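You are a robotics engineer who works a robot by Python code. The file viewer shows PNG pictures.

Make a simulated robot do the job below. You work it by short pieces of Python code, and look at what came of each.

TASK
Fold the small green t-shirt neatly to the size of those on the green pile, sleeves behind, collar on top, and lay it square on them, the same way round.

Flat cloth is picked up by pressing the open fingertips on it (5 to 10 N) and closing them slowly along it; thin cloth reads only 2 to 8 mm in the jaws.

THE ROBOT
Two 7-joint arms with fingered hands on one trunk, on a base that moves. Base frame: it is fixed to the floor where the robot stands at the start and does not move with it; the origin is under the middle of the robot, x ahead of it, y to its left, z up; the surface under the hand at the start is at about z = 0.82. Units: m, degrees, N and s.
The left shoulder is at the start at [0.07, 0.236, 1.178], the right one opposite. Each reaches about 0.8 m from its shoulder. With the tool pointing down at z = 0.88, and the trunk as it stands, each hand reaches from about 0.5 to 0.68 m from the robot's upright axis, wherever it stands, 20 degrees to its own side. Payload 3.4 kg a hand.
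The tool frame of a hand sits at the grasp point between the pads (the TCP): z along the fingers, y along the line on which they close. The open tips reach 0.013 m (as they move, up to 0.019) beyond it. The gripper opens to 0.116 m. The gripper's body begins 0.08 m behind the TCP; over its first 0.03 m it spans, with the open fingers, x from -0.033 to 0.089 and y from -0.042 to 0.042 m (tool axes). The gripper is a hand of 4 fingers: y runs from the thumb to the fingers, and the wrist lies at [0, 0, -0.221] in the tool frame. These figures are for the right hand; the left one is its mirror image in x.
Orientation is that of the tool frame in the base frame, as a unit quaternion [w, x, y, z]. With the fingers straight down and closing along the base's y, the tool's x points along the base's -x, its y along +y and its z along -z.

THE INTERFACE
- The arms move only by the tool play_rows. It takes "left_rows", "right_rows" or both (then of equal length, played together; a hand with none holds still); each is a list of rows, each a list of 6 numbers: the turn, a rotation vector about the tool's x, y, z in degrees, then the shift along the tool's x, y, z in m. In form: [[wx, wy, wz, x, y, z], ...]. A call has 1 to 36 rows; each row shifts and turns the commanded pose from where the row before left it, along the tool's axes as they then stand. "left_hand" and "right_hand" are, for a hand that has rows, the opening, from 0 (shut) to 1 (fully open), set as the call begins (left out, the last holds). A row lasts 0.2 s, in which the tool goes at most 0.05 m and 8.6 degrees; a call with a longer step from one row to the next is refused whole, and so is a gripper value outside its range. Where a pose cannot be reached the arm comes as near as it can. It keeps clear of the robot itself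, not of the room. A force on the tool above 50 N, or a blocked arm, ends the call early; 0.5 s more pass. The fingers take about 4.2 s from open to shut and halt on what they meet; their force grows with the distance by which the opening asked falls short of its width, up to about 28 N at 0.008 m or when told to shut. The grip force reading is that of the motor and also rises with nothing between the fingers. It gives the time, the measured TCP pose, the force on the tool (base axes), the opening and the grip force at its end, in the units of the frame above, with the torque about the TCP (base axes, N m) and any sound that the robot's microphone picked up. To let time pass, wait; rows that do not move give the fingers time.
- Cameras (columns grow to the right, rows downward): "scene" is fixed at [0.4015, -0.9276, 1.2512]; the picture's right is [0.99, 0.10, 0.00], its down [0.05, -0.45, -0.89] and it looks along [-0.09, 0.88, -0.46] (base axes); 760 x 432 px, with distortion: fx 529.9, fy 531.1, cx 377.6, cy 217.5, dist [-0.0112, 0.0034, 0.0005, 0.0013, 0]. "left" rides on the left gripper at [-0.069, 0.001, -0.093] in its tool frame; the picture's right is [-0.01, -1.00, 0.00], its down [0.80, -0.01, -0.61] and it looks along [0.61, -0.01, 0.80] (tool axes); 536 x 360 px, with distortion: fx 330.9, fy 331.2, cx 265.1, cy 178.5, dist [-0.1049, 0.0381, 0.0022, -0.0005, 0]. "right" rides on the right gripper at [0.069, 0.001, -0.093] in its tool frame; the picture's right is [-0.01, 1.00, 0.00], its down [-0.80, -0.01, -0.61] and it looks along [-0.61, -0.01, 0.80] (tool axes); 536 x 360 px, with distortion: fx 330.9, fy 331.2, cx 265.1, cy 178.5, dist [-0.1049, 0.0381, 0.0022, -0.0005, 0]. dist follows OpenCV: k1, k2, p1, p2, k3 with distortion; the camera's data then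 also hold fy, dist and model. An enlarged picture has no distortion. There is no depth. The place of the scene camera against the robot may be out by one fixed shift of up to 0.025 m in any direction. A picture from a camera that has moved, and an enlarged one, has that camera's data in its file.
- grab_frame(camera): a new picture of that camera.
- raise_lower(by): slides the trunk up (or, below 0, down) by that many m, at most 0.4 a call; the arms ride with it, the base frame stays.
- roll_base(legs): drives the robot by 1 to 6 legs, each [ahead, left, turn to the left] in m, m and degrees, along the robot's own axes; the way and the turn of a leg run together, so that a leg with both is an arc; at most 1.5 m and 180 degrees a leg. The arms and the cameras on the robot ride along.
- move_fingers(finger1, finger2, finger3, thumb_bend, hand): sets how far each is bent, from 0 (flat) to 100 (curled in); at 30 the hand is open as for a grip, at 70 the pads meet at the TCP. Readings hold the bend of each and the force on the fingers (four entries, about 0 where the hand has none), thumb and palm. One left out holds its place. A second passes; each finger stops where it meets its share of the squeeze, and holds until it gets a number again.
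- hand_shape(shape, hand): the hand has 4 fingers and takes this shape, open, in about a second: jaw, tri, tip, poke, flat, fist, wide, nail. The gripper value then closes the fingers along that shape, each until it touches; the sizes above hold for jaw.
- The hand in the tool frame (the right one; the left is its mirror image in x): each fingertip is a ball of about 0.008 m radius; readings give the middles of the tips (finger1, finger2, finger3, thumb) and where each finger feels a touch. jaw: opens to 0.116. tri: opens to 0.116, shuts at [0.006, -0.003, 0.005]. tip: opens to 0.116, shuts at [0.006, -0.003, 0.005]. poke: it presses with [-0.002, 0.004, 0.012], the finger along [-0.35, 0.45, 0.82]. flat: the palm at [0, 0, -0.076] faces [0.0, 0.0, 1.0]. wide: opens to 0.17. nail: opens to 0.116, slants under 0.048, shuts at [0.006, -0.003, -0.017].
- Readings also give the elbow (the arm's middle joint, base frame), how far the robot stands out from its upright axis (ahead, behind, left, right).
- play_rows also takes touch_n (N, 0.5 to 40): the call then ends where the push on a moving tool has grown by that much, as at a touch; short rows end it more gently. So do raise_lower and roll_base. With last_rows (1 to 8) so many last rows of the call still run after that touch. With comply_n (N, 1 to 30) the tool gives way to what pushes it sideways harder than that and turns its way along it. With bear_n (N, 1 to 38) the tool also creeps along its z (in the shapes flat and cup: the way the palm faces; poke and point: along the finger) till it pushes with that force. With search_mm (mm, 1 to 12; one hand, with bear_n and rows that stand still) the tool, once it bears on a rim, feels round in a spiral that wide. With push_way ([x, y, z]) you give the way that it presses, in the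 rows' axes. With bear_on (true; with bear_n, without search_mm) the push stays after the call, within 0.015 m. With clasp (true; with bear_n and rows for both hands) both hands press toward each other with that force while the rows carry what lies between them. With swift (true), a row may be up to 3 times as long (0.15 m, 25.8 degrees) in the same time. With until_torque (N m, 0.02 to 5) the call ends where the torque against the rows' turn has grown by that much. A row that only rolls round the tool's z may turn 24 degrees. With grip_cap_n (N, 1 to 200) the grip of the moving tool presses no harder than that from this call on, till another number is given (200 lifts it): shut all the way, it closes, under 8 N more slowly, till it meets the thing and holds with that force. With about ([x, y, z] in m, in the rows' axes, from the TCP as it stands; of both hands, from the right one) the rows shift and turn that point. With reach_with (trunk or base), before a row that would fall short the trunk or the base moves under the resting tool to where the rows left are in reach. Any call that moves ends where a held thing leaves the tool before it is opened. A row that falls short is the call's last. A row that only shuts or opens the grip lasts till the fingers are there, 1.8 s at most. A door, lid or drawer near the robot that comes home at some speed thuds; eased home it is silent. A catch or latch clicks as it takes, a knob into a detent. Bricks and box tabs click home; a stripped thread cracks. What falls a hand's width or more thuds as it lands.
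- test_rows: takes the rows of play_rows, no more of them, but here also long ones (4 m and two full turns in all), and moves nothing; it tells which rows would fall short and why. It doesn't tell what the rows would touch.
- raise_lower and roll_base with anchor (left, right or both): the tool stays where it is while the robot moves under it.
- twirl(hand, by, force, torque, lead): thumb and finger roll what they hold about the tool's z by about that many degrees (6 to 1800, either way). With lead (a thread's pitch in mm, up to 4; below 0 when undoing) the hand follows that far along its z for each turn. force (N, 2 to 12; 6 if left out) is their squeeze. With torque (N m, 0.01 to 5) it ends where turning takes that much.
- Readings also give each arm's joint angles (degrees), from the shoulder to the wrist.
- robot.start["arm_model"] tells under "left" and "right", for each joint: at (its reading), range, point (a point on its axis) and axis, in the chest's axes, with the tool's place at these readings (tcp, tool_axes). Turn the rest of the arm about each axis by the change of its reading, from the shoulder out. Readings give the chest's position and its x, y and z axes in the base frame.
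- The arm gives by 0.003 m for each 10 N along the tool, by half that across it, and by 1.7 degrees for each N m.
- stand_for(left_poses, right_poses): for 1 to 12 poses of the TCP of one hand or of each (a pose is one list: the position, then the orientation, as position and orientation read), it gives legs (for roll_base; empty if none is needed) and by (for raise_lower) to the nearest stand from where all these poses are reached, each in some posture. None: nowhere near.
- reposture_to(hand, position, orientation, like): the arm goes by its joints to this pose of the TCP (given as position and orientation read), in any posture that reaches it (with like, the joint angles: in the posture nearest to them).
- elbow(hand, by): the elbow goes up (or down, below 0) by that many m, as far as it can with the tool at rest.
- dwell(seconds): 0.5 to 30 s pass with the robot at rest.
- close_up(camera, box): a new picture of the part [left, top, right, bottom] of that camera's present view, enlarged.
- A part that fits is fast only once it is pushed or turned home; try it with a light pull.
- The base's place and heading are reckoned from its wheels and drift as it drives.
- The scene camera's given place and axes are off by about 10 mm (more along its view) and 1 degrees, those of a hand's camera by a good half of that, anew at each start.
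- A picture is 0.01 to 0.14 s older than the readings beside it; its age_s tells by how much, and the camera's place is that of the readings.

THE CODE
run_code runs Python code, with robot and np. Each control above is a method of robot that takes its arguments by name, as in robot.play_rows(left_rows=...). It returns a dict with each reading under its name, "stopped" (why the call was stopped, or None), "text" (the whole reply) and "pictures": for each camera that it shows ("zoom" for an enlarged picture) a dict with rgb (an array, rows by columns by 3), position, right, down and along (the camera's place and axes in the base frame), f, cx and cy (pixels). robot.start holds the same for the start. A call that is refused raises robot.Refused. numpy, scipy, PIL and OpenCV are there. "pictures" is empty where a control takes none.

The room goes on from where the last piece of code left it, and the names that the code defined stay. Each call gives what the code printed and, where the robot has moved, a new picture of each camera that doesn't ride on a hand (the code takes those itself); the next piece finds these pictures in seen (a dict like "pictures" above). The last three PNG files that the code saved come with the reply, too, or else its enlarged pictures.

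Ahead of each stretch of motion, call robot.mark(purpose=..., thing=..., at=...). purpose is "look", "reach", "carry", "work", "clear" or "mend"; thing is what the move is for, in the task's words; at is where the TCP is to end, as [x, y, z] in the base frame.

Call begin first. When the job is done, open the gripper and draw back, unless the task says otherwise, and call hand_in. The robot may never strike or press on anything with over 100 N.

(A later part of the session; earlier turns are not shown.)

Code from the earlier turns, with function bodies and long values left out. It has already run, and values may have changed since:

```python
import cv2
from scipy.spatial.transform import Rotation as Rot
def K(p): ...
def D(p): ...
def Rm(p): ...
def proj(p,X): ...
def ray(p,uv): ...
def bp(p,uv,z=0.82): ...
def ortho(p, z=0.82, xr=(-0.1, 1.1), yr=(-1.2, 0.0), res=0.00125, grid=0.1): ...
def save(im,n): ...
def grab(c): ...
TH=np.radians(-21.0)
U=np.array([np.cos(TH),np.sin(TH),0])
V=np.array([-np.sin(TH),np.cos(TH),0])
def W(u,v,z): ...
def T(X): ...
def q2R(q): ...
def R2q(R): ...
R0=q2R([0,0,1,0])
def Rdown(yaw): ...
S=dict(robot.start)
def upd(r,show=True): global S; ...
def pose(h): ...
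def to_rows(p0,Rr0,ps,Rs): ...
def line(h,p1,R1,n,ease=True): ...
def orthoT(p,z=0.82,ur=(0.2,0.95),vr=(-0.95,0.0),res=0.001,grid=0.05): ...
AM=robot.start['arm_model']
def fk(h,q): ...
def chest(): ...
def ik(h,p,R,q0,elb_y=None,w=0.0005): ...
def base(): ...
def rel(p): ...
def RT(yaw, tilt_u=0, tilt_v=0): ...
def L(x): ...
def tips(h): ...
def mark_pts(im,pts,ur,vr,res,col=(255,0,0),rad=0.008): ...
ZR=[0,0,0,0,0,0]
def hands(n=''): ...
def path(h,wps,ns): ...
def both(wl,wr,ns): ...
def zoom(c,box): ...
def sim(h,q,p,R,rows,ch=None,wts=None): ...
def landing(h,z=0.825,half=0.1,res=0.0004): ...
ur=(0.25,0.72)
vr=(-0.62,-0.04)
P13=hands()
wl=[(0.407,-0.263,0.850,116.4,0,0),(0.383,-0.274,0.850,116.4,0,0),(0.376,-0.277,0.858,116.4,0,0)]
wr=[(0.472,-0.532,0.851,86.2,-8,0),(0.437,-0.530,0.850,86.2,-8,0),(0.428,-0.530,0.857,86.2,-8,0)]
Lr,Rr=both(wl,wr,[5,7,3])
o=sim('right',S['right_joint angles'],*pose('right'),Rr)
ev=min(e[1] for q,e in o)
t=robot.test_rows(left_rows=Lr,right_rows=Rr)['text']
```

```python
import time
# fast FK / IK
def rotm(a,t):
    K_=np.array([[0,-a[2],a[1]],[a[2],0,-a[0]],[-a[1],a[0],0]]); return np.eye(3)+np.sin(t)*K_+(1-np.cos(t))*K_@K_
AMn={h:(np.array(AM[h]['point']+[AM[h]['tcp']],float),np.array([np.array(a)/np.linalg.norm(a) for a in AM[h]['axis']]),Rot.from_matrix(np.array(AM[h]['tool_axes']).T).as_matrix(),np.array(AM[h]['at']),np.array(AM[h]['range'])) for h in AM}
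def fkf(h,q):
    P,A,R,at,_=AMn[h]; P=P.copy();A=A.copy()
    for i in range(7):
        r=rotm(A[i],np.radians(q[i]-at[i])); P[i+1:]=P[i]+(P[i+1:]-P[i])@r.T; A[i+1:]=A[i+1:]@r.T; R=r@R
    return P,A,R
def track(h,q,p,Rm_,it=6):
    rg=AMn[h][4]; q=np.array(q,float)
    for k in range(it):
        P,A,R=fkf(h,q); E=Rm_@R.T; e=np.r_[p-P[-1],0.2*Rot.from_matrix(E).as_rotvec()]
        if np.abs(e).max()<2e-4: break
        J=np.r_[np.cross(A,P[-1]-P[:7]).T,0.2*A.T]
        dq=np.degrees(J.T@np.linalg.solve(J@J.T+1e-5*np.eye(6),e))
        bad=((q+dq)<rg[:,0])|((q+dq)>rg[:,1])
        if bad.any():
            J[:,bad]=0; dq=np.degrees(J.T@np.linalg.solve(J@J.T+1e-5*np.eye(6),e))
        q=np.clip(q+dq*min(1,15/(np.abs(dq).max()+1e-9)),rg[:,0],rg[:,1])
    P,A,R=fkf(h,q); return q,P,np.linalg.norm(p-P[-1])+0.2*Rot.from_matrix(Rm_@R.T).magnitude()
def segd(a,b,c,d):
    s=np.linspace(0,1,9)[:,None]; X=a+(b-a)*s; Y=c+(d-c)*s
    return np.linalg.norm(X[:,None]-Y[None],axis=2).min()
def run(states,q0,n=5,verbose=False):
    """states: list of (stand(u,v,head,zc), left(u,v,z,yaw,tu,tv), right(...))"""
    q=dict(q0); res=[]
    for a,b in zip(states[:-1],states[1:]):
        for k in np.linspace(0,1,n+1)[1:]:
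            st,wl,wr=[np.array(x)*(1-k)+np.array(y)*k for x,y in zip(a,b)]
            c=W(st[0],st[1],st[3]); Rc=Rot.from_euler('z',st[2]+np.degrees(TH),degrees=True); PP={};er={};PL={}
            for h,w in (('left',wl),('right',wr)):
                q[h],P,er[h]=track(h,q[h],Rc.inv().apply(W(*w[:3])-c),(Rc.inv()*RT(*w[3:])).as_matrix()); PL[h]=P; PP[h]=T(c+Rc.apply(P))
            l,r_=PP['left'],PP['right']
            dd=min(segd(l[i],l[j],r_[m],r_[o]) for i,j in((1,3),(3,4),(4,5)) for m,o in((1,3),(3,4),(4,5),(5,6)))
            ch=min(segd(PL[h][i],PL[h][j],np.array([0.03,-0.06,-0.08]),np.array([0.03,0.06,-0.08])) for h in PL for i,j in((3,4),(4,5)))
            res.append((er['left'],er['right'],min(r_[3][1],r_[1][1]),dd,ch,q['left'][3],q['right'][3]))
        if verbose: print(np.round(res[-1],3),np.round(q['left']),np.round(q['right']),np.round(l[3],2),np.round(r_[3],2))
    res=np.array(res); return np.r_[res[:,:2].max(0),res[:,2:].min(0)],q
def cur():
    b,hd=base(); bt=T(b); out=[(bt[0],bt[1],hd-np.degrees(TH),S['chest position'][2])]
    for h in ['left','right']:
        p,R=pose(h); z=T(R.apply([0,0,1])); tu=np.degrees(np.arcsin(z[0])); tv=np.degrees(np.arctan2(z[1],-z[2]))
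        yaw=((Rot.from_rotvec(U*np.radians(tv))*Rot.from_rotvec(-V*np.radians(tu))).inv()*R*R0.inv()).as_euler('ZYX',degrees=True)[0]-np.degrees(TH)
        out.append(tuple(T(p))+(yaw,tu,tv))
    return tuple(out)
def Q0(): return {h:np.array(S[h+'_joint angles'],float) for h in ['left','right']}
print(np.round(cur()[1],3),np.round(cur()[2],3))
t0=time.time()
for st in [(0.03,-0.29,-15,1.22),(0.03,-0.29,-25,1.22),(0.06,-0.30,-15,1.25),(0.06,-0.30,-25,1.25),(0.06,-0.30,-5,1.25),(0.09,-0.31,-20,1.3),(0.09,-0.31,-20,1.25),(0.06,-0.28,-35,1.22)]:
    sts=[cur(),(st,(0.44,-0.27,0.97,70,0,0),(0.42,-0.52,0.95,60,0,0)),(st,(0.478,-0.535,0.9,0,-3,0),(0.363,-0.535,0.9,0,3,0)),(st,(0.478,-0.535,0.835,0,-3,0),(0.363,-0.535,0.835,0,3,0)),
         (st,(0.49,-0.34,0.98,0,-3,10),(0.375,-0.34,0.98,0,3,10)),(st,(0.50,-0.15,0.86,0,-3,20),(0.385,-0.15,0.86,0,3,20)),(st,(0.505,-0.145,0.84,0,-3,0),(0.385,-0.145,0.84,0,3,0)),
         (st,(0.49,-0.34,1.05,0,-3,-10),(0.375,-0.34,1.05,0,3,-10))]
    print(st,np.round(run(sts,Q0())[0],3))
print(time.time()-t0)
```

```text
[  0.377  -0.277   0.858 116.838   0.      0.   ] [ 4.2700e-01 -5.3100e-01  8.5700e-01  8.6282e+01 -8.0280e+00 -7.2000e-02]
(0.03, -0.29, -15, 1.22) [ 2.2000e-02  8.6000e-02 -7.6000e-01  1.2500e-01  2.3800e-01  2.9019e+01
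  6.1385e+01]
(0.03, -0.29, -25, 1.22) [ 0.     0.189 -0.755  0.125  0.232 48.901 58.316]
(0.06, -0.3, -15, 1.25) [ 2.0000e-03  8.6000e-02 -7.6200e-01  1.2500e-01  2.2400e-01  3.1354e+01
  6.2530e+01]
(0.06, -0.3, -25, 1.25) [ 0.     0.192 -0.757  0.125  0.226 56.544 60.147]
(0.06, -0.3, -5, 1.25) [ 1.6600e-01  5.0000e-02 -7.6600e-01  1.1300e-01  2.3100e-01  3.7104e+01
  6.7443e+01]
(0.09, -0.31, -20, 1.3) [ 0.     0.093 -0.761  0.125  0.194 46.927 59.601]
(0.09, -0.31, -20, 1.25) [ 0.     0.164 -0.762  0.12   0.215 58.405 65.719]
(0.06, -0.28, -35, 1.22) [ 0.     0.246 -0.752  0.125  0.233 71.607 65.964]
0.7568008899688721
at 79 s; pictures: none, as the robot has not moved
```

```python
np.set_printoptions(suppress=True,linewidth=170)
def seq3(st,tv=20):
    return [cur(),(st,(0.44,-0.27,0.97,70,0,0),(0.42,-0.52,0.95,60,0,0)),(st,(0.478,-0.535,0.9,0,-3,0),(0.363,-0.535,0.9,0,3,0)),(st,(0.478,-0.535,0.835,0,-3,0),(0.363,-0.535,0.835,0,3,0)),
         (st,(0.49,-0.34,0.98,0,-3,tv/2),(0.375,-0.34,0.98,0,3,tv/2)),(st,(0.50,-0.15,0.86,0,-3,tv),(0.385,-0.15,0.86,0,3,tv)),(st,(0.505,-0.145,0.84,0,-3,0),(0.385,-0.145,0.84,0,3,0)),
         (st,(0.49,-0.34,1.05,0,-3,-10),(0.375,-0.34,1.05,0,3,-10))]
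print(run(seq3((0.06,-0.30,-15,1.25)),Q0(),verbose=True)[0])
print(run(seq3((0.06,-0.30,-15,1.25),0),Q0(),verbose=True)[0])
```

```text
[  0.      0.     -0.714   0.252   0.337 125.329 113.641] [  92.   46. -104.  125.  -96.   79.   75.] [  42.   33.  -52.  114. -124.  110.   76.] [0.44 0.03 1.25] [ 0.2  -0.71  1.08]
[  0.      0.     -0.718   0.135   0.296  45.132 125.909] [  78.  -16. -102.   45.  -89.   77.  -13.] [  20.   38.  -43.  126. -138.  106.  132.] [ 0.4  -0.25  1.19] [ 0.12 -0.72  1.05]
[  0.002   0.     -0.713   0.131   0.264  31.354 118.21 ] [  64.  -22.  -90.   31. -108.   76.  -20.] [  16.   38.  -47.  118. -144.   96.  129.] [ 0.37 -0.27  1.14] [ 0.1  -0.71  1.04]
[  0.      0.     -0.606   0.138   0.271  95.408 118.484] [ 77.  23. -84.  95. -99. 102.  -3.] [  37.    8.  -58.  118. -134.  114.  156.] [ 0.46 -0.08  1.19] [ 0.23 -0.61  1.04]
[  0.      0.     -0.544   0.134   0.238 105.219  79.957] [  68.   49.  -96.  105. -113.   92.  -14.] [  31.  -14.  -74.   80. -147.   82.  154.] [0.41 0.04 1.17] [ 0.22 -0.49  1.03]
[  0.      0.086  -0.544   0.138   0.245 108.65   62.53 ] [  63.   62.  -93.  109. -109.   70.  -25.] [  54.  -22.  -98.   63. -123.   84.  172.] [0.38 0.1  1.18] [ 0.29 -0.47  1.11]
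[  0.      0.019  -0.598   0.128   0.292 109.503 107.128] [ 82.  38. -78. 110. -90.  89.  -5.] [  75.    3.  -76.  107. -104.  115.  172.] [ 0.45 -0.    1.22] [ 0.33 -0.6   1.19]
[ 0.00243825  0.08613481 -0.76169909  0.12506892  0.2236404  31.35363224 62.52985376]
[  0.      0.     -0.714   0.252   0.337 125.329 113.641] [  92.   46. -104.  125.  -96.   79.   75.] [  42.   33.  -52.  114. -124.  110.   76.] [0.44 0.03 1.25] [ 0.2  -0.71  1.08]
[  0.      0.     -0.718   0.135   0.296  45.132 125.909] [  78.  -16. -102.   45.  -89.   77.  -13.] [  20.   38.  -43.  126. -138.  106.  132.] [ 0.4  -0.25  1.19] [ 0.12 -0.72  1.05]
[  0.002   0.     -0.713   0.131   0.264  31.354 118.21 ] [  64.  -22.  -90.   31. -108.   76.  -20.] [  16.   38.  -47.  118. -144.   96.  129.] [ 0.37 -0.27  1.14] [ 0.1  -0.71  1.04]
[  0.      0.     -0.614   0.138   0.275 102.662 113.604] [ 75.  31. -82. 103. -99.  94.  -4.] [  54.    8.  -72.  114. -124.  112.  167.] [ 0.45 -0.04  1.19] [ 0.28 -0.61  1.1 ]
[  0.      0.091  -0.544   0.13    0.245 112.049  69.014] [  61.   64.  -88.  112. -109.   74.  -24.] [  48.  -20.  -86.   69. -135.   96.  167.] [0.37 0.1  1.18] [ 0.27 -0.48  1.09]
[  0.      0.12   -0.544   0.138   0.242 108.656  63.932] [  60.   62.  -89.  109. -110.   72.  -26.] [  46.  -20.  -89.   64. -135.   93.  167.] [0.37 0.1  1.17] [ 0.27 -0.48  1.08]
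[  0.      0.019  -0.598   0.128   0.292 109.503 107.128] [ 79.  38. -75. 110. -92.  91.  -5.] [  75.    3.  -76.  107. -104.  115.  172.] [ 0.45 -0.01  1.21] [ 0.33 -0.6   1.19]
[ 0.00243825  0.12488509 -0.76169909  0.12506892  0.2408068  31.35363224 63.93235786]
at 79 s; pictures: none, as the robot has not moved
```

```python
def seq(hd,zc,u0=0.0,vM=-0.35,vB=-0.17):
    M=(u0,vM,hd,zc);B=(u0,vB,hd,zc); d=vB-vM
    def hp(u,v,z,tv=0,sp=0.0575): return (u+sp,v,z,0,-3,tv),(u-sp,v,z,0,3,tv)
    return [cur(),(M,(0.44,-0.27,0.97,70,0,0),(0.42,-0.52,0.95,60,0,0)),(M,*hp(0.42,-0.535,0.9)),(M,*hp(0.42,-0.535,0.835)),
         (M,*hp(0.43,-0.44,0.99)),(B,*hp(0.43,-0.44+d,0.99)),(B,*hp(0.445,-0.16,0.86,10)),(B,*hp(0.445,-0.12,0.86,15)),(B,*hp(0.445,-0.145,0.84)),(B,*hp(0.44,-0.30,1.10,-10))]
for hd in [-10,-15,-20,-25]:
    for zc in [1.22,1.3]:
        for vB in [-0.17,-0.12]:
            print(hd,zc,vB,np.round(run(seq(hd,zc,vB=vB),Q0())[0],3))
print(run(seq(-20,1.3,vB=-0.12),Q0(),verbose=True)[0])
```

```text
-10 1.22 -0.17 [ 0.006  0.    -0.764  0.12   0.271 25.236 83.776]
-10 1.22 -0.12 [ 0.006  0.    -0.764  0.12   0.271 25.236 92.295]
-10 1.3 -0.17 [ 0.076  0.    -0.761  0.124  0.275 31.107 71.852]
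-10 1.3 -0.12 [ 0.076  0.    -0.761  0.123  0.284 31.107 80.996]
-15 1.22 -0.17 [ 0.     0.    -0.761  0.125  0.289 40.138 77.925]
-15 1.22 -0.12 [ 0.     0.    -0.761  0.125  0.291 40.138 86.744]
-15 1.3 -0.17 [ 0.01   0.    -0.759  0.117  0.258 14.344 65.335]
-15 1.3 -0.12 [ 0.01   0.    -0.759  0.117  0.26  14.344 75.079]
-20 1.22 -0.17 [ 0.     0.    -0.759  0.125  0.272 53.328 71.827]
-20 1.22 -0.12 [ 0.     0.    -0.759  0.125  0.29  53.328 81.004]
-20 1.3 -0.17 [ 0.     0.    -0.757  0.125  0.24  31.413 58.253]
-20 1.3 -0.12 [ 0.     0.    -0.757  0.125  0.268 31.413 68.793]
-25 1.22 -0.17 [ 0.     0.    -0.757  0.125  0.248 63.381 65.412]
-25 1.22 -0.12 [ 0.     0.    -0.757  0.125  0.275 63.381 75.04 ]
-25 1.3 -0.17 [ 0.     0.    -0.754  0.125  0.216 47.158 50.491]
-25 1.3 -0.12 [ 0.     0.    -0.754  0.125  0.236 47.158 62.026]
[  0.      0.     -0.693   0.252   0.335 120.705  86.195] [  91.   61. -113.  121. -101.   72.   62.] [  48.   11.  -60.   86. -134.  102.   69.] [0.37 0.01 1.29] [ 0.17 -0.69  1.13]
[  0.      0.     -0.696   0.134   0.325  50.501 100.711] [  76.   -1. -106.   51.  -88.   70.  -17.] [  28.   17.  -52.  101. -149.  101.  125.] [ 0.38 -0.27  1.23] [ 0.1  -0.7   1.07]
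[ 0.     0.    -0.688  0.128  0.3   31.413 91.307] [  67.  -10. -107.   31.  -88.   65.  -27.] [  25.   16.  -55.   91. -152.   91.  123.] [ 0.35 -0.3   1.19] [ 0.09 -0.69  1.06]
[ 0.     0.    -0.661  0.136  0.309 84.455 99.601] [  89.   24. -105.   84.  -86.   75.  -11.] [  45.    5.  -63.  100. -138.  111.  143.] [ 0.42 -0.16  1.29] [ 0.17 -0.66  1.11]
[ 0.     0.    -0.431  0.136  0.309 84.455 99.601] [  89.   24. -105.   84.  -86.   75.  -11.] [  45.    5.  -63.  100. -138.  111.  143.] [0.42 0.07 1.29] [ 0.17 -0.43  1.11]
[ 0.     0.    -0.402  0.134  0.291 67.082 79.62 ] [  77.   17. -113.   67.  -92.   71.  -17.] [  36.    1.  -67.   80. -142.   84.  135.] [0.41 0.04 1.23] [ 0.15 -0.4   1.08]
[ 0.     0.    -0.382  0.134  0.278 70.93  76.167] [  78.   21. -116.   71.  -93.   74.  -16.] [  34.   -3.  -67.   76. -141.   80.  135.] [0.41 0.06 1.23] [ 0.15 -0.38  1.08]
[ 0.     0.    -0.363  0.134  0.268 74.722 68.793] [  75.   27. -112.   75.  -93.   60.  -19.] [  38.   -7.  -73.   69. -148.   86.  139.] [0.41 0.09 1.22] [ 0.17 -0.36  1.09]
[  0.      0.     -0.507   0.135   0.362  72.469 104.109] [ 96.  15. -96.  72. -78.  79. -14.] [  74.   18.  -71.  104. -110.  114.  149.] [0.41 0.03 1.33] [ 0.21 -0.51  1.24]
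[ 0.00034622  0.00035518 -0.75661785  0.12506481  0.26793727 31.41280725 68.79316994]
at 79 s; pictures: none, as the robot has not moved
```

```python
def hp(u,v,z,tv=0,sp=0.0575,lean=3): return (u+sp,v,z,0,-lean,tv),(u-sp,v,z,0,lean,tv)
s3=seq(-23,1.3,vB=-0.15); r3,q3=run(s3,Q0()); print(np.round(r3,3))
def seq4(C,tv=-25):
    return [(C,*hp(0.593,-0.56,1.10,-10)),(C,*hp(0.593,-0.58,1.08,-10)),(C,*hp(0.593,-0.71,1.01,-20)),(C,*hp(0.593,-0.78,0.89,tv)),(C,*hp(0.593,-0.82,0.89,tv)),(C,*hp(0.593,-0.78,0.98,tv))]
for C in [(0.17,-0.40,-35,1.3),(0.19,-0.42,-40,1.3),(0.2,-0.42,-45,1.3),(0.19,-0.42,-40,1.22),(0.17,-0.42,-35,1.22),(0.17,-0.45,-30,1.25),(0.2,-0.46,-35,1.3),(0.2,-0.44,-40,1.25)]:
    r_,_=run([s3[-1]]+seq4(C),q3); print(C,np.round(r_,3))
print(run([s3[-1]]+seq4((0.19,-0.42,-40,1.25)),q3,verbose=True)[0])
```

```text
[ 0.     0.    -0.755  0.125  0.241 41.819 58.619]
(0.17, -0.4, -35, 1.3) [ 0.035  0.    -0.834  0.123  0.289 11.71  75.977]
(0.19, -0.42, -40, 1.3) [ 0.     0.    -0.842  0.137  0.31  41.691 76.866]
(0.2, -0.42, -45, 1.3) [ 0.     0.    -0.831  0.138  0.295 56.754 73.21 ]
(0.19, -0.42, -40, 1.22) [ 0.     0.    -0.855  0.138  0.327 56.818 86.643]
(0.17, -0.42, -35, 1.22) [ 0.     0.    -0.86   0.134  0.334 36.331 85.9  ]
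(0.17, -0.45, -30, 1.25) [ 0.     0.    -0.89   0.131  0.317 32.067 89.972]
(0.2, -0.46, -35, 1.3) [ 0.     0.    -0.888  0.138  0.293 52.335 87.938]
(0.2, -0.44, -40, 1.25) [ 0.     0.    -0.869  0.138  0.311 63.191 87.732]
[  0.      0.     -0.75    0.138   0.319 113.4    88.377] [107.  58. -97. 113. -77.  83.   4.] [  83.  -11.  -73.   88. -106.  115.  144.] [ 0.66 -0.22  1.3 ] [ 0.34 -0.75  1.23]
[  0.      0.     -0.767   0.138   0.325 110.737  90.741] [105.  55. -99. 111. -79.  80.   5.] [  81.   -7.  -75.   91. -108.  113.  142.] [ 0.66 -0.24  1.29] [ 0.33 -0.77  1.22]
[ 0.     0.    -0.828  0.138  0.354 91.641 94.657] [  93.   35. -100.   92.  -86.   62.    5.] [  78.    9.  -84.   95. -118.  106.  131.] [ 0.67 -0.33  1.26] [ 0.29 -0.83  1.2 ]
[ 0.     0.    -0.834  0.138  0.36  67.983 85.445] [  79.   19. -103.   68.  -90.   46.   -2.] [  71.   13.  -96.   85. -130.   91.  126.] [ 0.64 -0.4   1.19] [ 0.27 -0.83  1.16]
[ 0.     0.    -0.847  0.138  0.36  52.499 83.653] [  77.    9. -100.   52.  -87.   48.   -9.] [  71.   17.  -95.   84. -130.   88.  122.] [ 0.61 -0.44  1.18] [ 0.25 -0.85  1.16]
[ 0.     0.    -0.849  0.138  0.372 76.059 92.701] [ 88.  23. -99.  76. -87.  54.   1.] [  78.   15.  -89.   93. -123.  101.  125.] [ 0.65 -0.39  1.24] [ 0.27 -0.85  1.2 ]
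[ 0.00005674  0.00008605 -0.84979118  0.13770168  0.31853056 52.49902931 83.65302274]
at 79 s; pictures: none, as the robot has not moved
```

```python
def lower_elbow(h,q,dz):
    q=np.array(q,float); P0_,_,R0_=fkf(h,q); rg=AMn[h][4]; z0=P0_[3][2]
    for k in range(200):
        P,A,R=fkf(h,q)
        if abs(P[3][2]-z0)>=abs(dz): break
        J=np.r_[np.cross(A,P[-1]-P[:7]).T,A.T]; n=np.linalg.svd(J)[2][-1]
        dzn=np.cross(A[:3],P[3]-P[:3])[:,2]@n[:3]
        if abs(dzn)<0.01: break
        qn=q+n*np.sign(dzn*dz)*1.0
        if (qn<rg[:,0]).any() or (qn>rg[:,1]).any(): break
        q=track(h,qn,P0_[-1],R0_)[0]
    return q
out=[]
for u0 in [0.16,0.2,0.23]:
  for v0 in [-0.36,-0.39,-0.42]:
    for hd in [-40,-50,-60]:
      for zc in [1.3,1.38]:
        C=(u0,v0,hd,zc); s4=seq4(C)
        r1,q=run([s3[-1],s4[0]],q3); q['right']=lower_elbow('right',q['right'],-0.15)
        r_,_=run(s4,q,n=3)
        if max(r_[:2].max(),r1[:2].max())<0.002: out.append((r_[2],C,np.round(r_,3),round(r1[2],3)))
for o in sorted(out,key=lambda x:-x[0])[:14]: print(o[1:])
```

```text
((0.23, -0.36, -60, 1.38), array([ 0.   ,  0.   , -0.689,  0.138,  0.245, 48.287, 19.331]), np.float64(-0.693))
((0.2, -0.36, -60, 1.3), array([ 0.   ,  0.   , -0.719,  0.138,  0.275, 61.905, 33.944]), np.float64(-0.676))
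((0.23, -0.39, -60, 1.38), array([ 0.   ,  0.   , -0.722,  0.138,  0.241, 60.663, 33.192]), np.float64(-0.708))
((0.23, -0.36, -60, 1.3), array([ 0.   ,  0.   , -0.734,  0.138,  0.279, 67.209, 52.721]), np.float64(-0.696))
((0.2, -0.39, -50, 1.38), array([ 0.   ,  0.   , -0.742,  0.135,  0.257, 25.961, 41.752]), np.float64(-0.72))
((0.16, -0.39, -50, 1.3), array([ 0.   ,  0.   , -0.756,  0.137,  0.281, 42.956, 42.855]), np.float64(-0.694))
((0.2, -0.36, -50, 1.3), array([ 0.   ,  0.   , -0.759,  0.138,  0.299, 38.311, 58.72 ]), np.float64(-0.71))
((0.23, -0.39, -60, 1.3), array([ 0.   ,  0.   , -0.764,  0.138,  0.266, 76.902, 57.888]), np.float64(-0.71))
((0.2, -0.42, -50, 1.38), array([ 0.   ,  0.   , -0.764,  0.138,  0.245, 46.637, 46.24 ]), np.float64(-0.731))
((0.23, -0.39, -50, 1.38), array([ 0.   ,  0.   , -0.771,  0.138,  0.267, 38.693, 56.627]), np.float64(-0.738))
((0.23, -0.36, -50, 1.3), array([ 0.   ,  0.   , -0.78 ,  0.138,  0.303, 47.035, 70.135]), np.float64(-0.726))
((0.2, -0.39, -50, 1.3), array([ 0.   ,  0.   , -0.783,  0.138,  0.289, 54.511, 62.735]), np.float64(-0.722))
((0.23, -0.42, -50, 1.38), array([ 0.   ,  0.   , -0.795,  0.138,  0.25 , 53.865, 59.958]), np.float64(-0.749))
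((0.23, -0.39, -50, 1.3), array([ 0.   ,  0.   , -0.804,  0.138,  0.285, 60.788, 73.64 ]), np.float64(-0.738))
at 79 s; pictures: none, as the robot has not moved
```

```python
robot.mark(purpose='clear',thing='small green t-shirt',at=L(W(0.44,-0.29,0.99)))
Lr,Rr=both([(0.38,-0.279,0.89,112,0,0),(0.44,-0.29,1.0,85,0,0)],[(0.43,-0.53,0.885,86,-6,0),(0.44,-0.53,0.94,80,-3,0)],[2,6])
o=sim('right',S['right_joint angles'],*pose('right'),Rr); ev=min(e[1] for q,e in o); print('elbow v',ev)
def leg_to(u,v,hd):
    b,h0=base(); d=W(u,v,0)-b; th=np.radians(hd+np.degrees(TH)-h0)
    a=Rot.from_euler('z',-np.radians(h0)-th/2).apply(d)/np.sinc(th/2/np.pi)
    return [float(a[0]),float(a[1]),float(np.degrees(th))]
if ev>-0.795:
    r=upd(robot.play_rows(left_rows=Lr,right_rows=Rr))
    robot.mark(purpose='reach',thing='small green t-shirt',at=L(W(0.478,-0.535,0.86)))
    lg=leg_to(0.0,-0.35,-23); print(lg)
    r=upd(robot.roll_base(legs=[lg],anchor='both')); print(np.round(cur()[0],3))
    P15={c:grab(c) for c in ['left','right','scene']}
    ur=(0.25,0.62);vr=(-0.62,-0.04)
    for c in P15: save(orthoT(P15[c],z=0.83,ur=ur,vr=vr,res=0.0006),f'o_{c}.png')
```

```text
elbow v -0.7820683818306321
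t 81.5 stopped None
  left uvz [ 0.4394 -0.2906  1.0001] yaw/tilt [84.8  0.1 -0.4] F [-0.3  0.2 -0.2] open 0.0319 grip 0.0 elb [0.417 0.009 1.281] j [87, 34, -103, 124, -101, 80, 87]
  right uvz [ 0.44   -0.53    0.9398] yaw/tilt [80.1  0.5  3.3] F [-0.7 -0.2 -0.8] open 0.0307 grip 0.1 elb [ 0.281 -0.782  1.135] j [29, 48, -53, 125, -125, 100, 71]
  base [-0.0303, -0.3711, -21.5] out [0.4, 0.26, 0.43, 0.5] chest z 1.2999
[-0.10466878784981574, -0.014256238556051746, -22.5]
t 85.1 stopped None
  left uvz [ 0.4403 -0.2988  0.9995] yaw/tilt [83.7  0.2 -0. ] F [-0.3 -0.1  0.2] open 0.0319 grip 0.1 elb [ 0.385 -0.005  1.292] j [89, 64, -104, 124, -100, 78, 79]
  right uvz [ 0.4365 -0.5376  0.9403] yaw/tilt [78.9  0.8  3.2] F [-0.9  0.6 -0.5] open 0.0307 grip 0.0 elb [ 0.179 -0.682  1.153] j [55, 4, -66, 71, -129, 98, 44]
  base [-0.1262, -0.3213, -45.4] out [0.54, 0.26, 0.54, 0.3] chest z 1.3016
[ -0.003  -0.345 -24.4     1.302]
at 85 s; pictures: scene, o_left.png, o_right.png, o_scene.png
```

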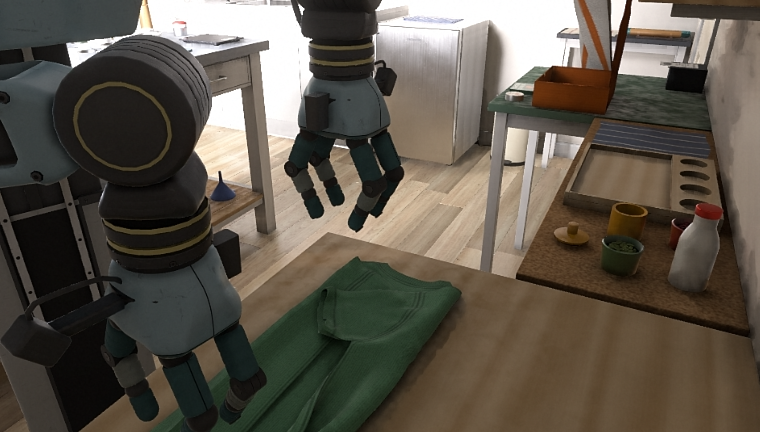

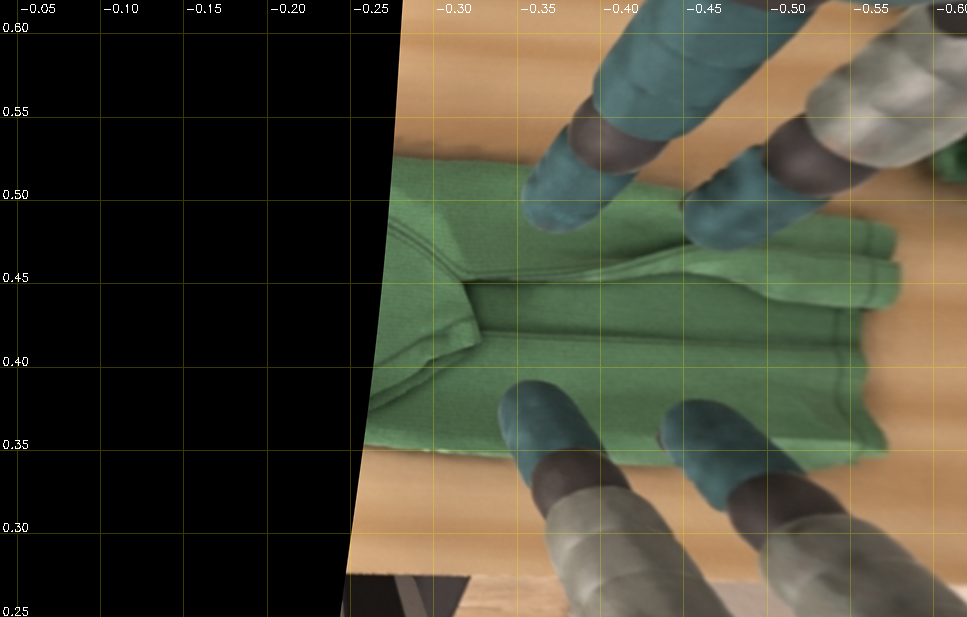

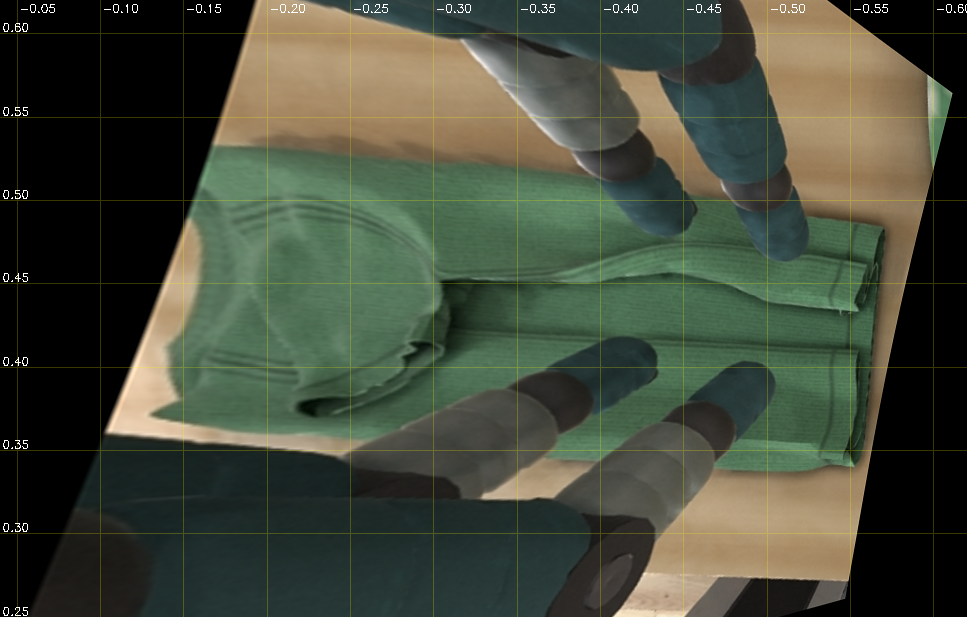

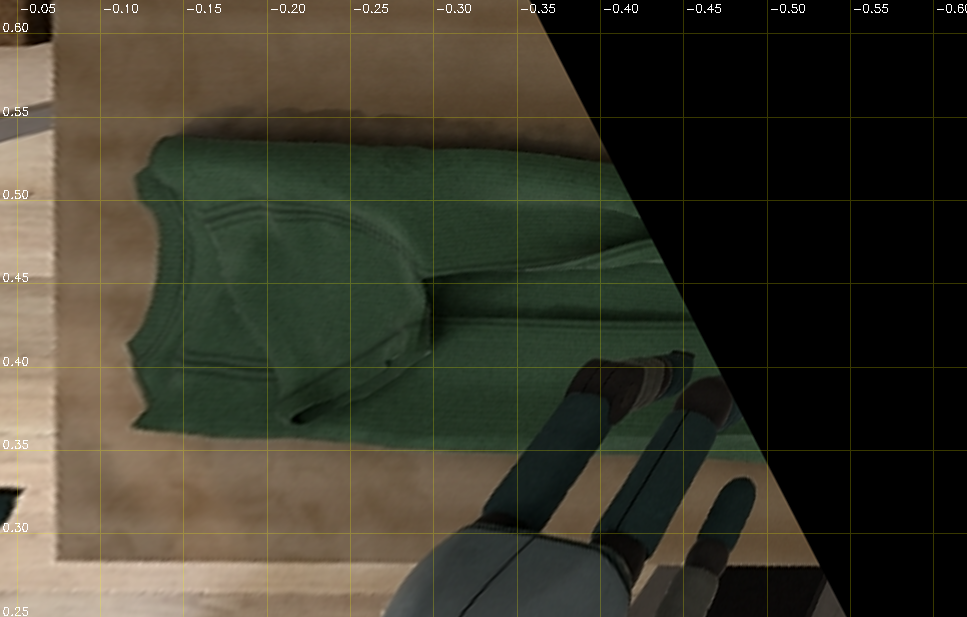

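```python
for sp,lean in [(0.047,0),(0.047,3),(0.047,6),(0.047,9),(0.05,6)]:
    a,b=hp(0.413,-0.54,0.86,0,sp,lean); a2,b2=hp(0.413,-0.54,0.833,0,sp,lean)
    Lr,Rr=both([(0.48,-0.44,0.96,30,-lean,0),a,a2],[(0.36,-0.54,0.92,30,lean,0),b,b2],[10,8,2])
    print(sp,lean,robot.test_rows(left_rows=Lr,right_rows=Rr)['text'].split('left fingertips')[0])
save(cv2.resize(zoom('right',[150,0,400,168])['rgb'],None,fx=1.8,fy=1.8,interpolation=cv2.INTER_CUBIC),'z1.png')
save(zoom('scene',[260,20,460,240])['rgb'],'z2.png')
```

```text
0.047 0 every row is in reach

0.047 3 every row is in reach

0.047 6 every row is in reach

0.047 9 every row is in reach

0.05 6 every row is in reach
at 85 s; pictures: scene, z1.png, z2.png
```

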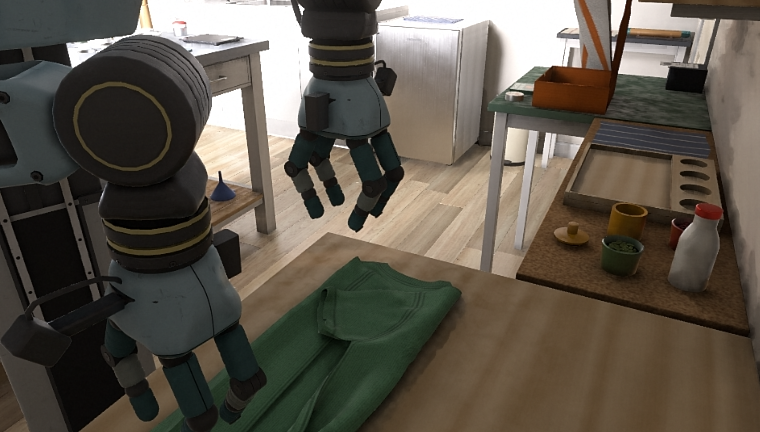

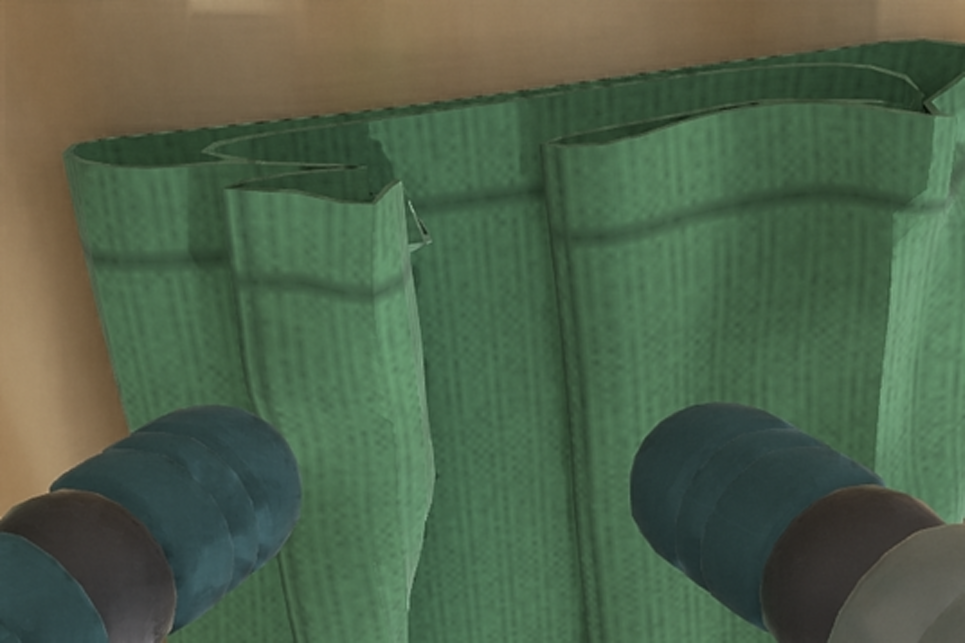

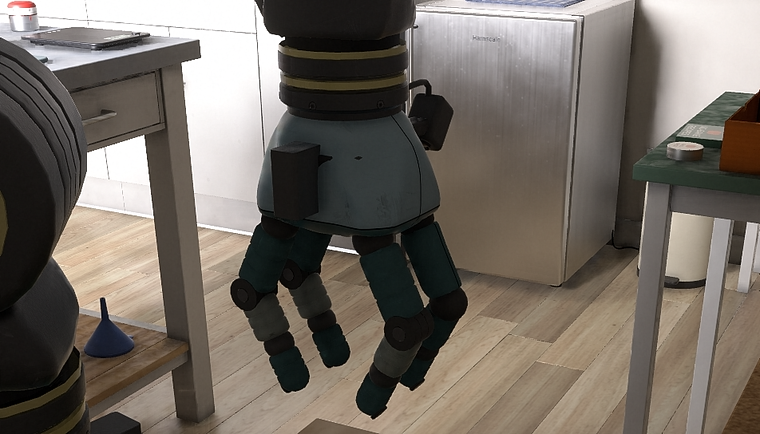

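```python
zs=zoom('scene',[0,130,300,432]); im=zs['rgb'].copy()
def draw_tool(im,p,h,pts,col,off=np.zeros(3)):
    pp,R=pose(h); uv=proj(p,pp+R.apply(np.array(pts,float))+off)
    for a in uv: cv2.circle(im,(int(a[0]),int(a[1])),2,col,-1)
off=W(0.005,0.012,0)
draw_tool(im,zs,'right',S['right_fingertips'],(255,0,0),off)
draw_tool(im,zs,'right',[[-x,0,z] for x in (0.03,0.04,0.05,0.06,0.07) for z in (-0.08,-0.10,-0.12)],(255,255,0),off)
save(cv2.resize(im,None,fx=1.5,fy=1.5),'z1.png')
zs=zoom('scene',[260,20,460,240]); im=zs['rgb'].copy()
draw_tool(im,zs,'left',S['left_fingertips'],(255,0,0),off)
draw_tool(im,zs,'left',[[x,0,z] for x in (0.03,0.04,0.05,0.06,0.07) for z in (-0.08,-0.10,-0.12)],(255,255,0),off)
save(cv2.resize(im,None,fx=1.5,fy=1.5),'z2.png')
```

```text
at 85 s; pictures: z1.png, z2.png
```

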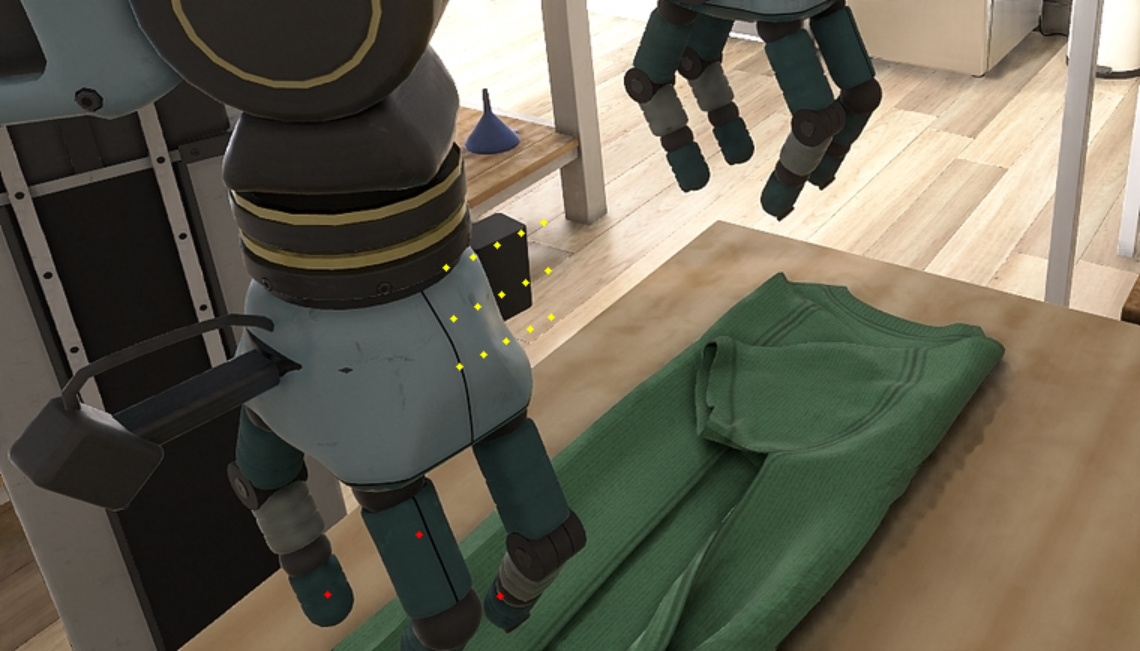

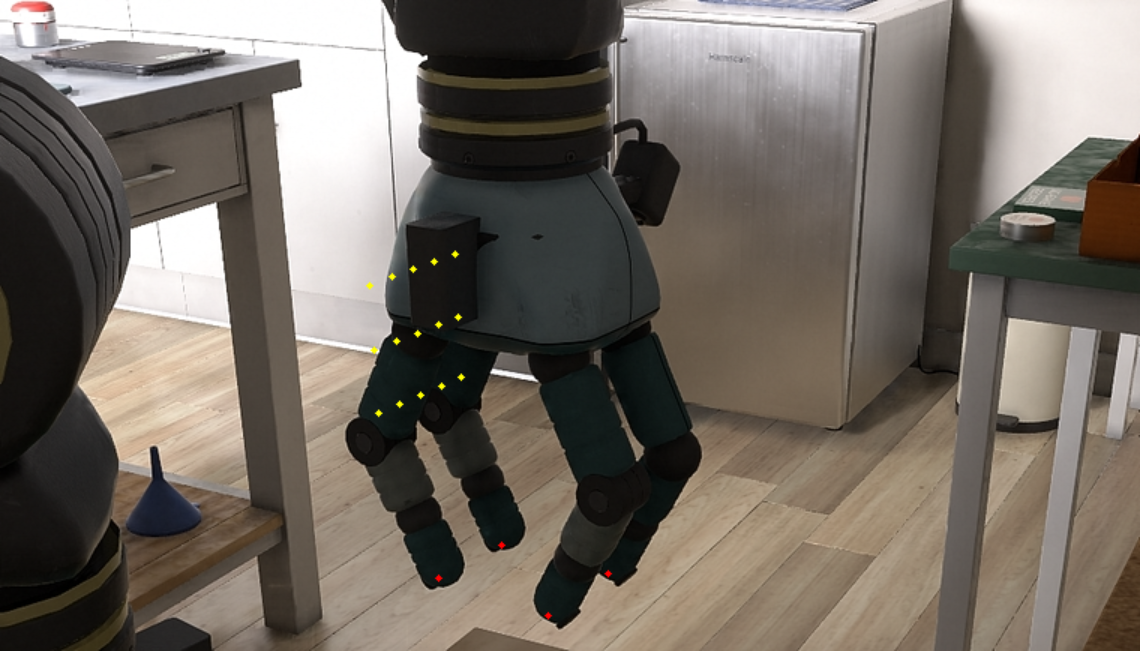

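```python
def pair(u,v,z,yaw=0,tv=0,sp=0.0485,lean=5,dz=0):
    c,s=np.cos(np.radians(yaw)),np.sin(np.radians(yaw))
    return (u+sp*c,v+sp*s,z+dz,yaw,-lean,tv),(u-sp*c,v-sp*s,z-dz,yaw,lean,tv)
a,b=pair(0.4146,-0.537,0.865,-4.6)
Lr,Rr=both([(0.485,-0.42,0.965,35,-4,0),(0.472,-0.525,0.895,0,-5,0),a],[(0.365,-0.535,0.92,25,4,0),(0.362,-0.533,0.885,-2,5,0),b],[8,6,3])
t=robot.test_rows(left_rows=Lr+[[0,0,0,0,0,0.035]],right_rows=Rr+[[0,0,0,0,0,0.035]])['text']; print(t.split('left fingertips')[0])
o=sim('right',S['right_joint angles'],*pose('right'),Rr); ev=min(e[1] for q,e in o); print('elbow v',ev)
if t.startswith('every row') and ev>-0.78:
    robot.mark(purpose='reach',thing='small green t-shirt',at=L(W(0.463,-0.541,0.837)))
    r=upd(robot.play_rows(left_rows=Lr,right_rows=Rr))
    save(np.concatenate([landing('left',0.828),landing('right',0.828)],1),'land.png'); P16=hands()
```

```text
every row is in reach

elbow v -0.7079366763795923
t 89.0 stopped None
  left uvz [ 0.4633 -0.5414  0.8649] yaw/tilt [-4.5  5.2 -0.4] F [0.6 0.  0.3] open 0.0319 grip 0.0 elb [ 0.39  -0.274  1.205] j [71, 4, -103, 53, -93, 69, -19]
  right uvz [ 0.3661 -0.5338  0.8648] yaw/tilt [-4.6 -4.8  0.3] F [-0.9 -0.  -0.6] open 0.0307 grip 0.0 elb [ 0.097 -0.71   1.09 ] j [36, 17, -66, 93, -144, 90, 134]
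  base [-0.1261, -0.3214, -45.4] out [0.61, 0.26, 0.3, 0.36] chest z 1.3015
at 89 s; pictures: scene, land.png, hands.png
```

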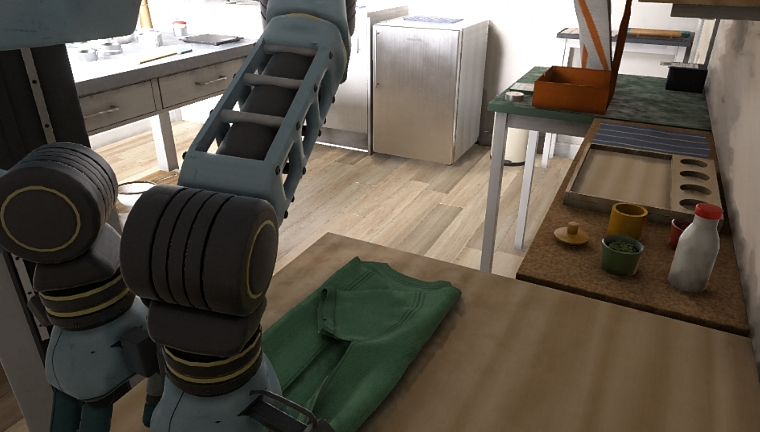

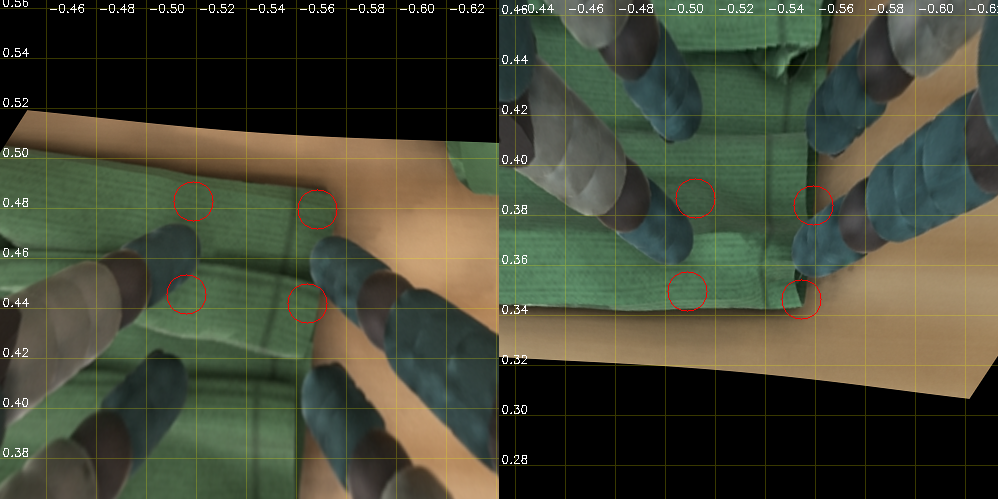

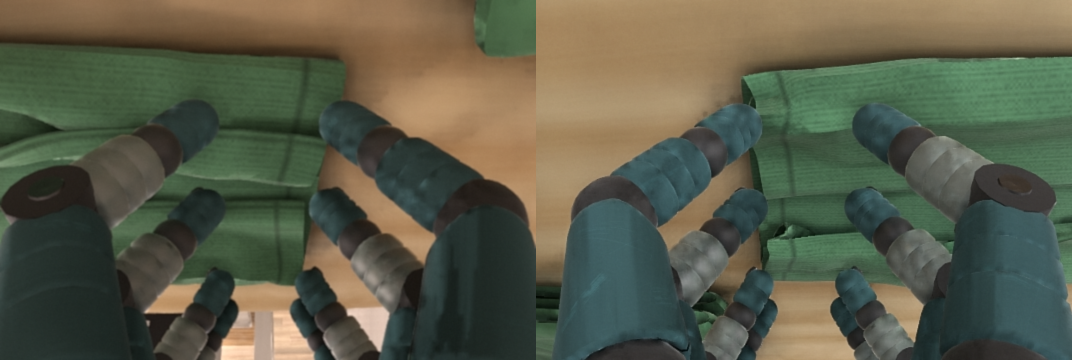

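```python
Lr=line('left',W(0.463,-0.540,0.846),RT(-4.6,-5),2,False); Rr=line('right',W(0.3675,-0.531,0.846),RT(-4.6,5),2,False)
dl=list(RT(-4.6,-5).inv().apply([0,0,-0.003])); dr=list(RT(-4.6,5).inv().apply([0,0,-0.003]))
Lr+=[[0,0,0]+L(dl)]*5; Rr+=[[0,0,0]+L(dr)]*5
r=upd(robot.play_rows(left_rows=Lr,right_rows=Rr,touch_n=4))
r=upd(robot.play_rows(left_rows=[ZR]*3,right_rows=[ZR]*3,bear_n=8))
print(T(tips('left'))[:,2],T(tips('right'))[:,2])
if min(S['left_wrist_force'][2],S['right_wrist_force'][2])>4:
    robot.mark(purpose='work',thing='small green t-shirt',at=L(W(0.464,-0.528,0.837)))
    rows=[ZR]+[[0,0,0,0,0.002,0]]*6+[ZR]
    r=upd(robot.play_rows(left_rows=rows,right_rows=rows,bear_n=8,left_hand=0,right_hand=0))
    print(S['left_fingertips'],S['right_fingertips'])
P17=hands(); P17['scene']=grab('scene')
save(orthoT(P17['scene'],z=0.83,ur=ur,vr=vr,res=0.0006),'o_scene.png')
```

```text
t 91.2 stopped stopped in row 7 (right hand): the force on the tool changed by as much as was asked; the commanded pose now lies on the row's line, as far along as the tool got
  left uvz [ 0.4639 -0.5404  0.8379] yaw/tilt [-4.5  5.1 -0.4] F [ 0.2 -0.2  1.4] open 0.0323 grip 0.2 elb [ 0.379 -0.283  1.191] j [68, 1, -103, 47, -93, 67, -22]
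  right uvz [ 0.3677 -0.531   0.8387] yaw/tilt [-4.6 -5.2  0.6] F [-1.6 -0.1  1.3] open 0.0307 grip 0.0 elb [ 0.095 -0.704  1.086] j [35, 16, -68, 89, -145, 85, 133]
  base [-0.1261, -0.3214, -45.4] out [0.61, 0.26, 0.29, 0.36] chest z 1.3014
t 92.3 stopped None
  left uvz [ 0.4633 -0.5406  0.8368] yaw/tilt [-4.4  4.7 -0.4] F [1.  0.2 7.5] open 0.0323 grip 0.0 elb [ 0.378 -0.284  1.19 ] j [67, 1, -103, 46, -93, 66, -22]
  right uvz [ 0.3675 -0.5305  0.838 ] yaw/tilt [-4.6 -5.2  0.5] F [-0.8 -0.8  6.1] open 0.0297 grip 0.0 elb [ 0.096 -0.702  1.086] j [35, 16, -68, 88, -146, 85, 132]
  base [-0.1261, -0.3214, -45.4] out [0.6, 0.26, 0.29, 0.35] chest z 1.3016
[0.83085369 0.83323569 0.83354994 0.83070013] [0.8322243  0.83546767 0.83566866 0.83123946]
t 95.8 stopped None
  left uvz [ 0.4635 -0.5296  0.8371] yaw/tilt [-4.6  4.6 -0.3] F [-0.8 -2.6  9.1] open 0.0 grip 27.9 elb [ 0.386 -0.271  1.192] j [68, 4, -104, 51, -94, 66, -21]
  right uvz [ 0.3688 -0.5203  0.8376] yaw/tilt [-4.7 -5.5  0.6] F [-0.4 -2.1  8.3] open 0.0 grip 27.6 elb [ 0.099 -0.696  1.084] j [35, 14, -68, 87, -146, 85, 134]
  base [-0.1261, -0.3214, -45.4] out [0.6, 0.26, 0.3, 0.35] chest z 1.3016
[[-0.0196, 0.0115, 0.0054], [0.0191, 0.0116, 0.0054], [0.0192, -0.0065, 0.0055], [-0.0175, -0.0049, 0.005]] [[0.0191, 0.0149, 0.0047], [-0.0196, 0.0081, 0.0056], [-0.0189, -0.0083, 0.0057], [0.0192, -0.0013, 0.0044]]
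at 96 s; pictures: scene, hands.png, o_scene.png
```

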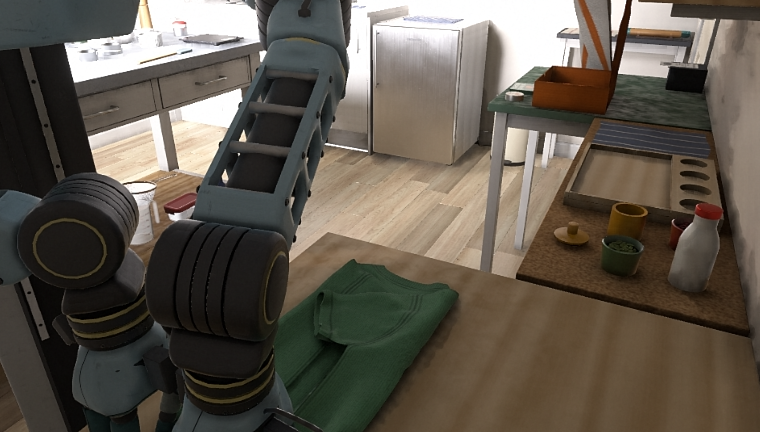

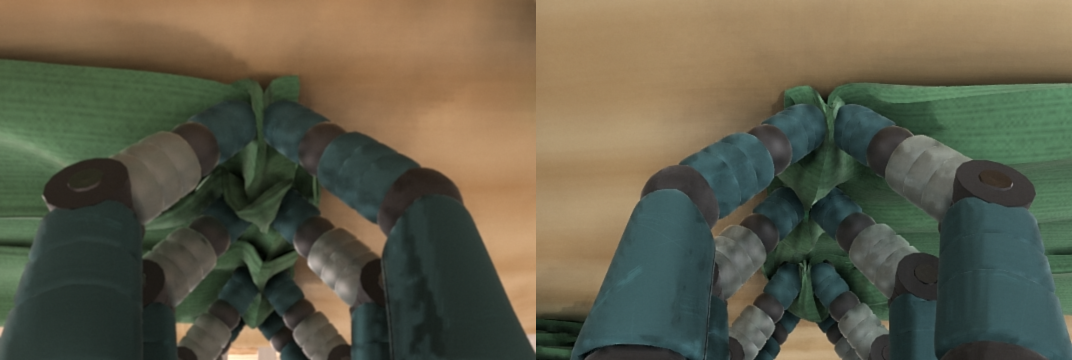

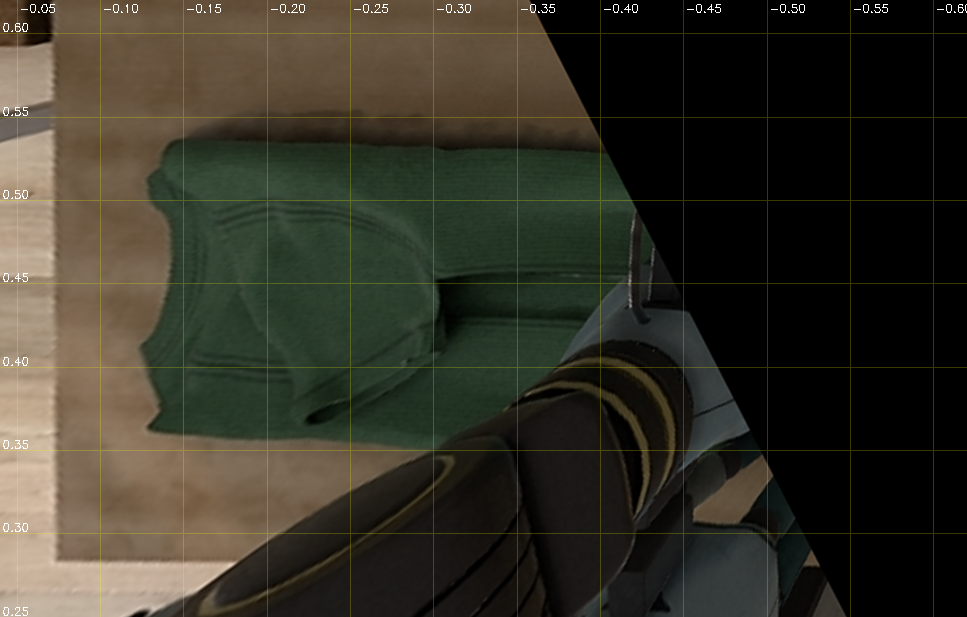

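```python
robot.mark(purpose='work',thing='small green t-shirt',at=L(W(0.492,-0.194,0.862)))
ws=[pair(0.419,-0.505,0.89,-4.6,0),pair(0.427,-0.44,0.962,-4,5)]
Lr,Rr=both([w[0] for w in ws],[w[1] for w in ws],[4,6])
t=robot.test_rows(left_rows=Lr,right_rows=Rr)['text']; print(t.split('left fingertips')[0])
r=upd(robot.play_rows(left_rows=Lr,right_rows=Rr))
P18=hands()
```

```text
every row is in reach

t 99.2 stopped None
  left uvz [ 0.4764 -0.4412  0.959 ] yaw/tilt [-3.7  5.5  4.6] F [ 0.3  0.2 -0.1] open 0.0 grip 28.0 elb [ 0.431 -0.173  1.264] j [83, 27, -102, 85, -91, 80, -12]
  right uvz [ 0.3797 -0.435   0.9586] yaw/tilt [-4.4 -4.4  5.6] F [-0.8  0.8 -0.7] open 0.0 grip 28.1 elb [ 0.15  -0.667  1.111] j [44, 4, -66, 95, -137, 100, 144]
  base [-0.1261, -0.3214, -45.4] out [0.58, 0.26, 0.41, 0.3] chest z 1.3014
at 100 s; pictures: scene, hands.png
```

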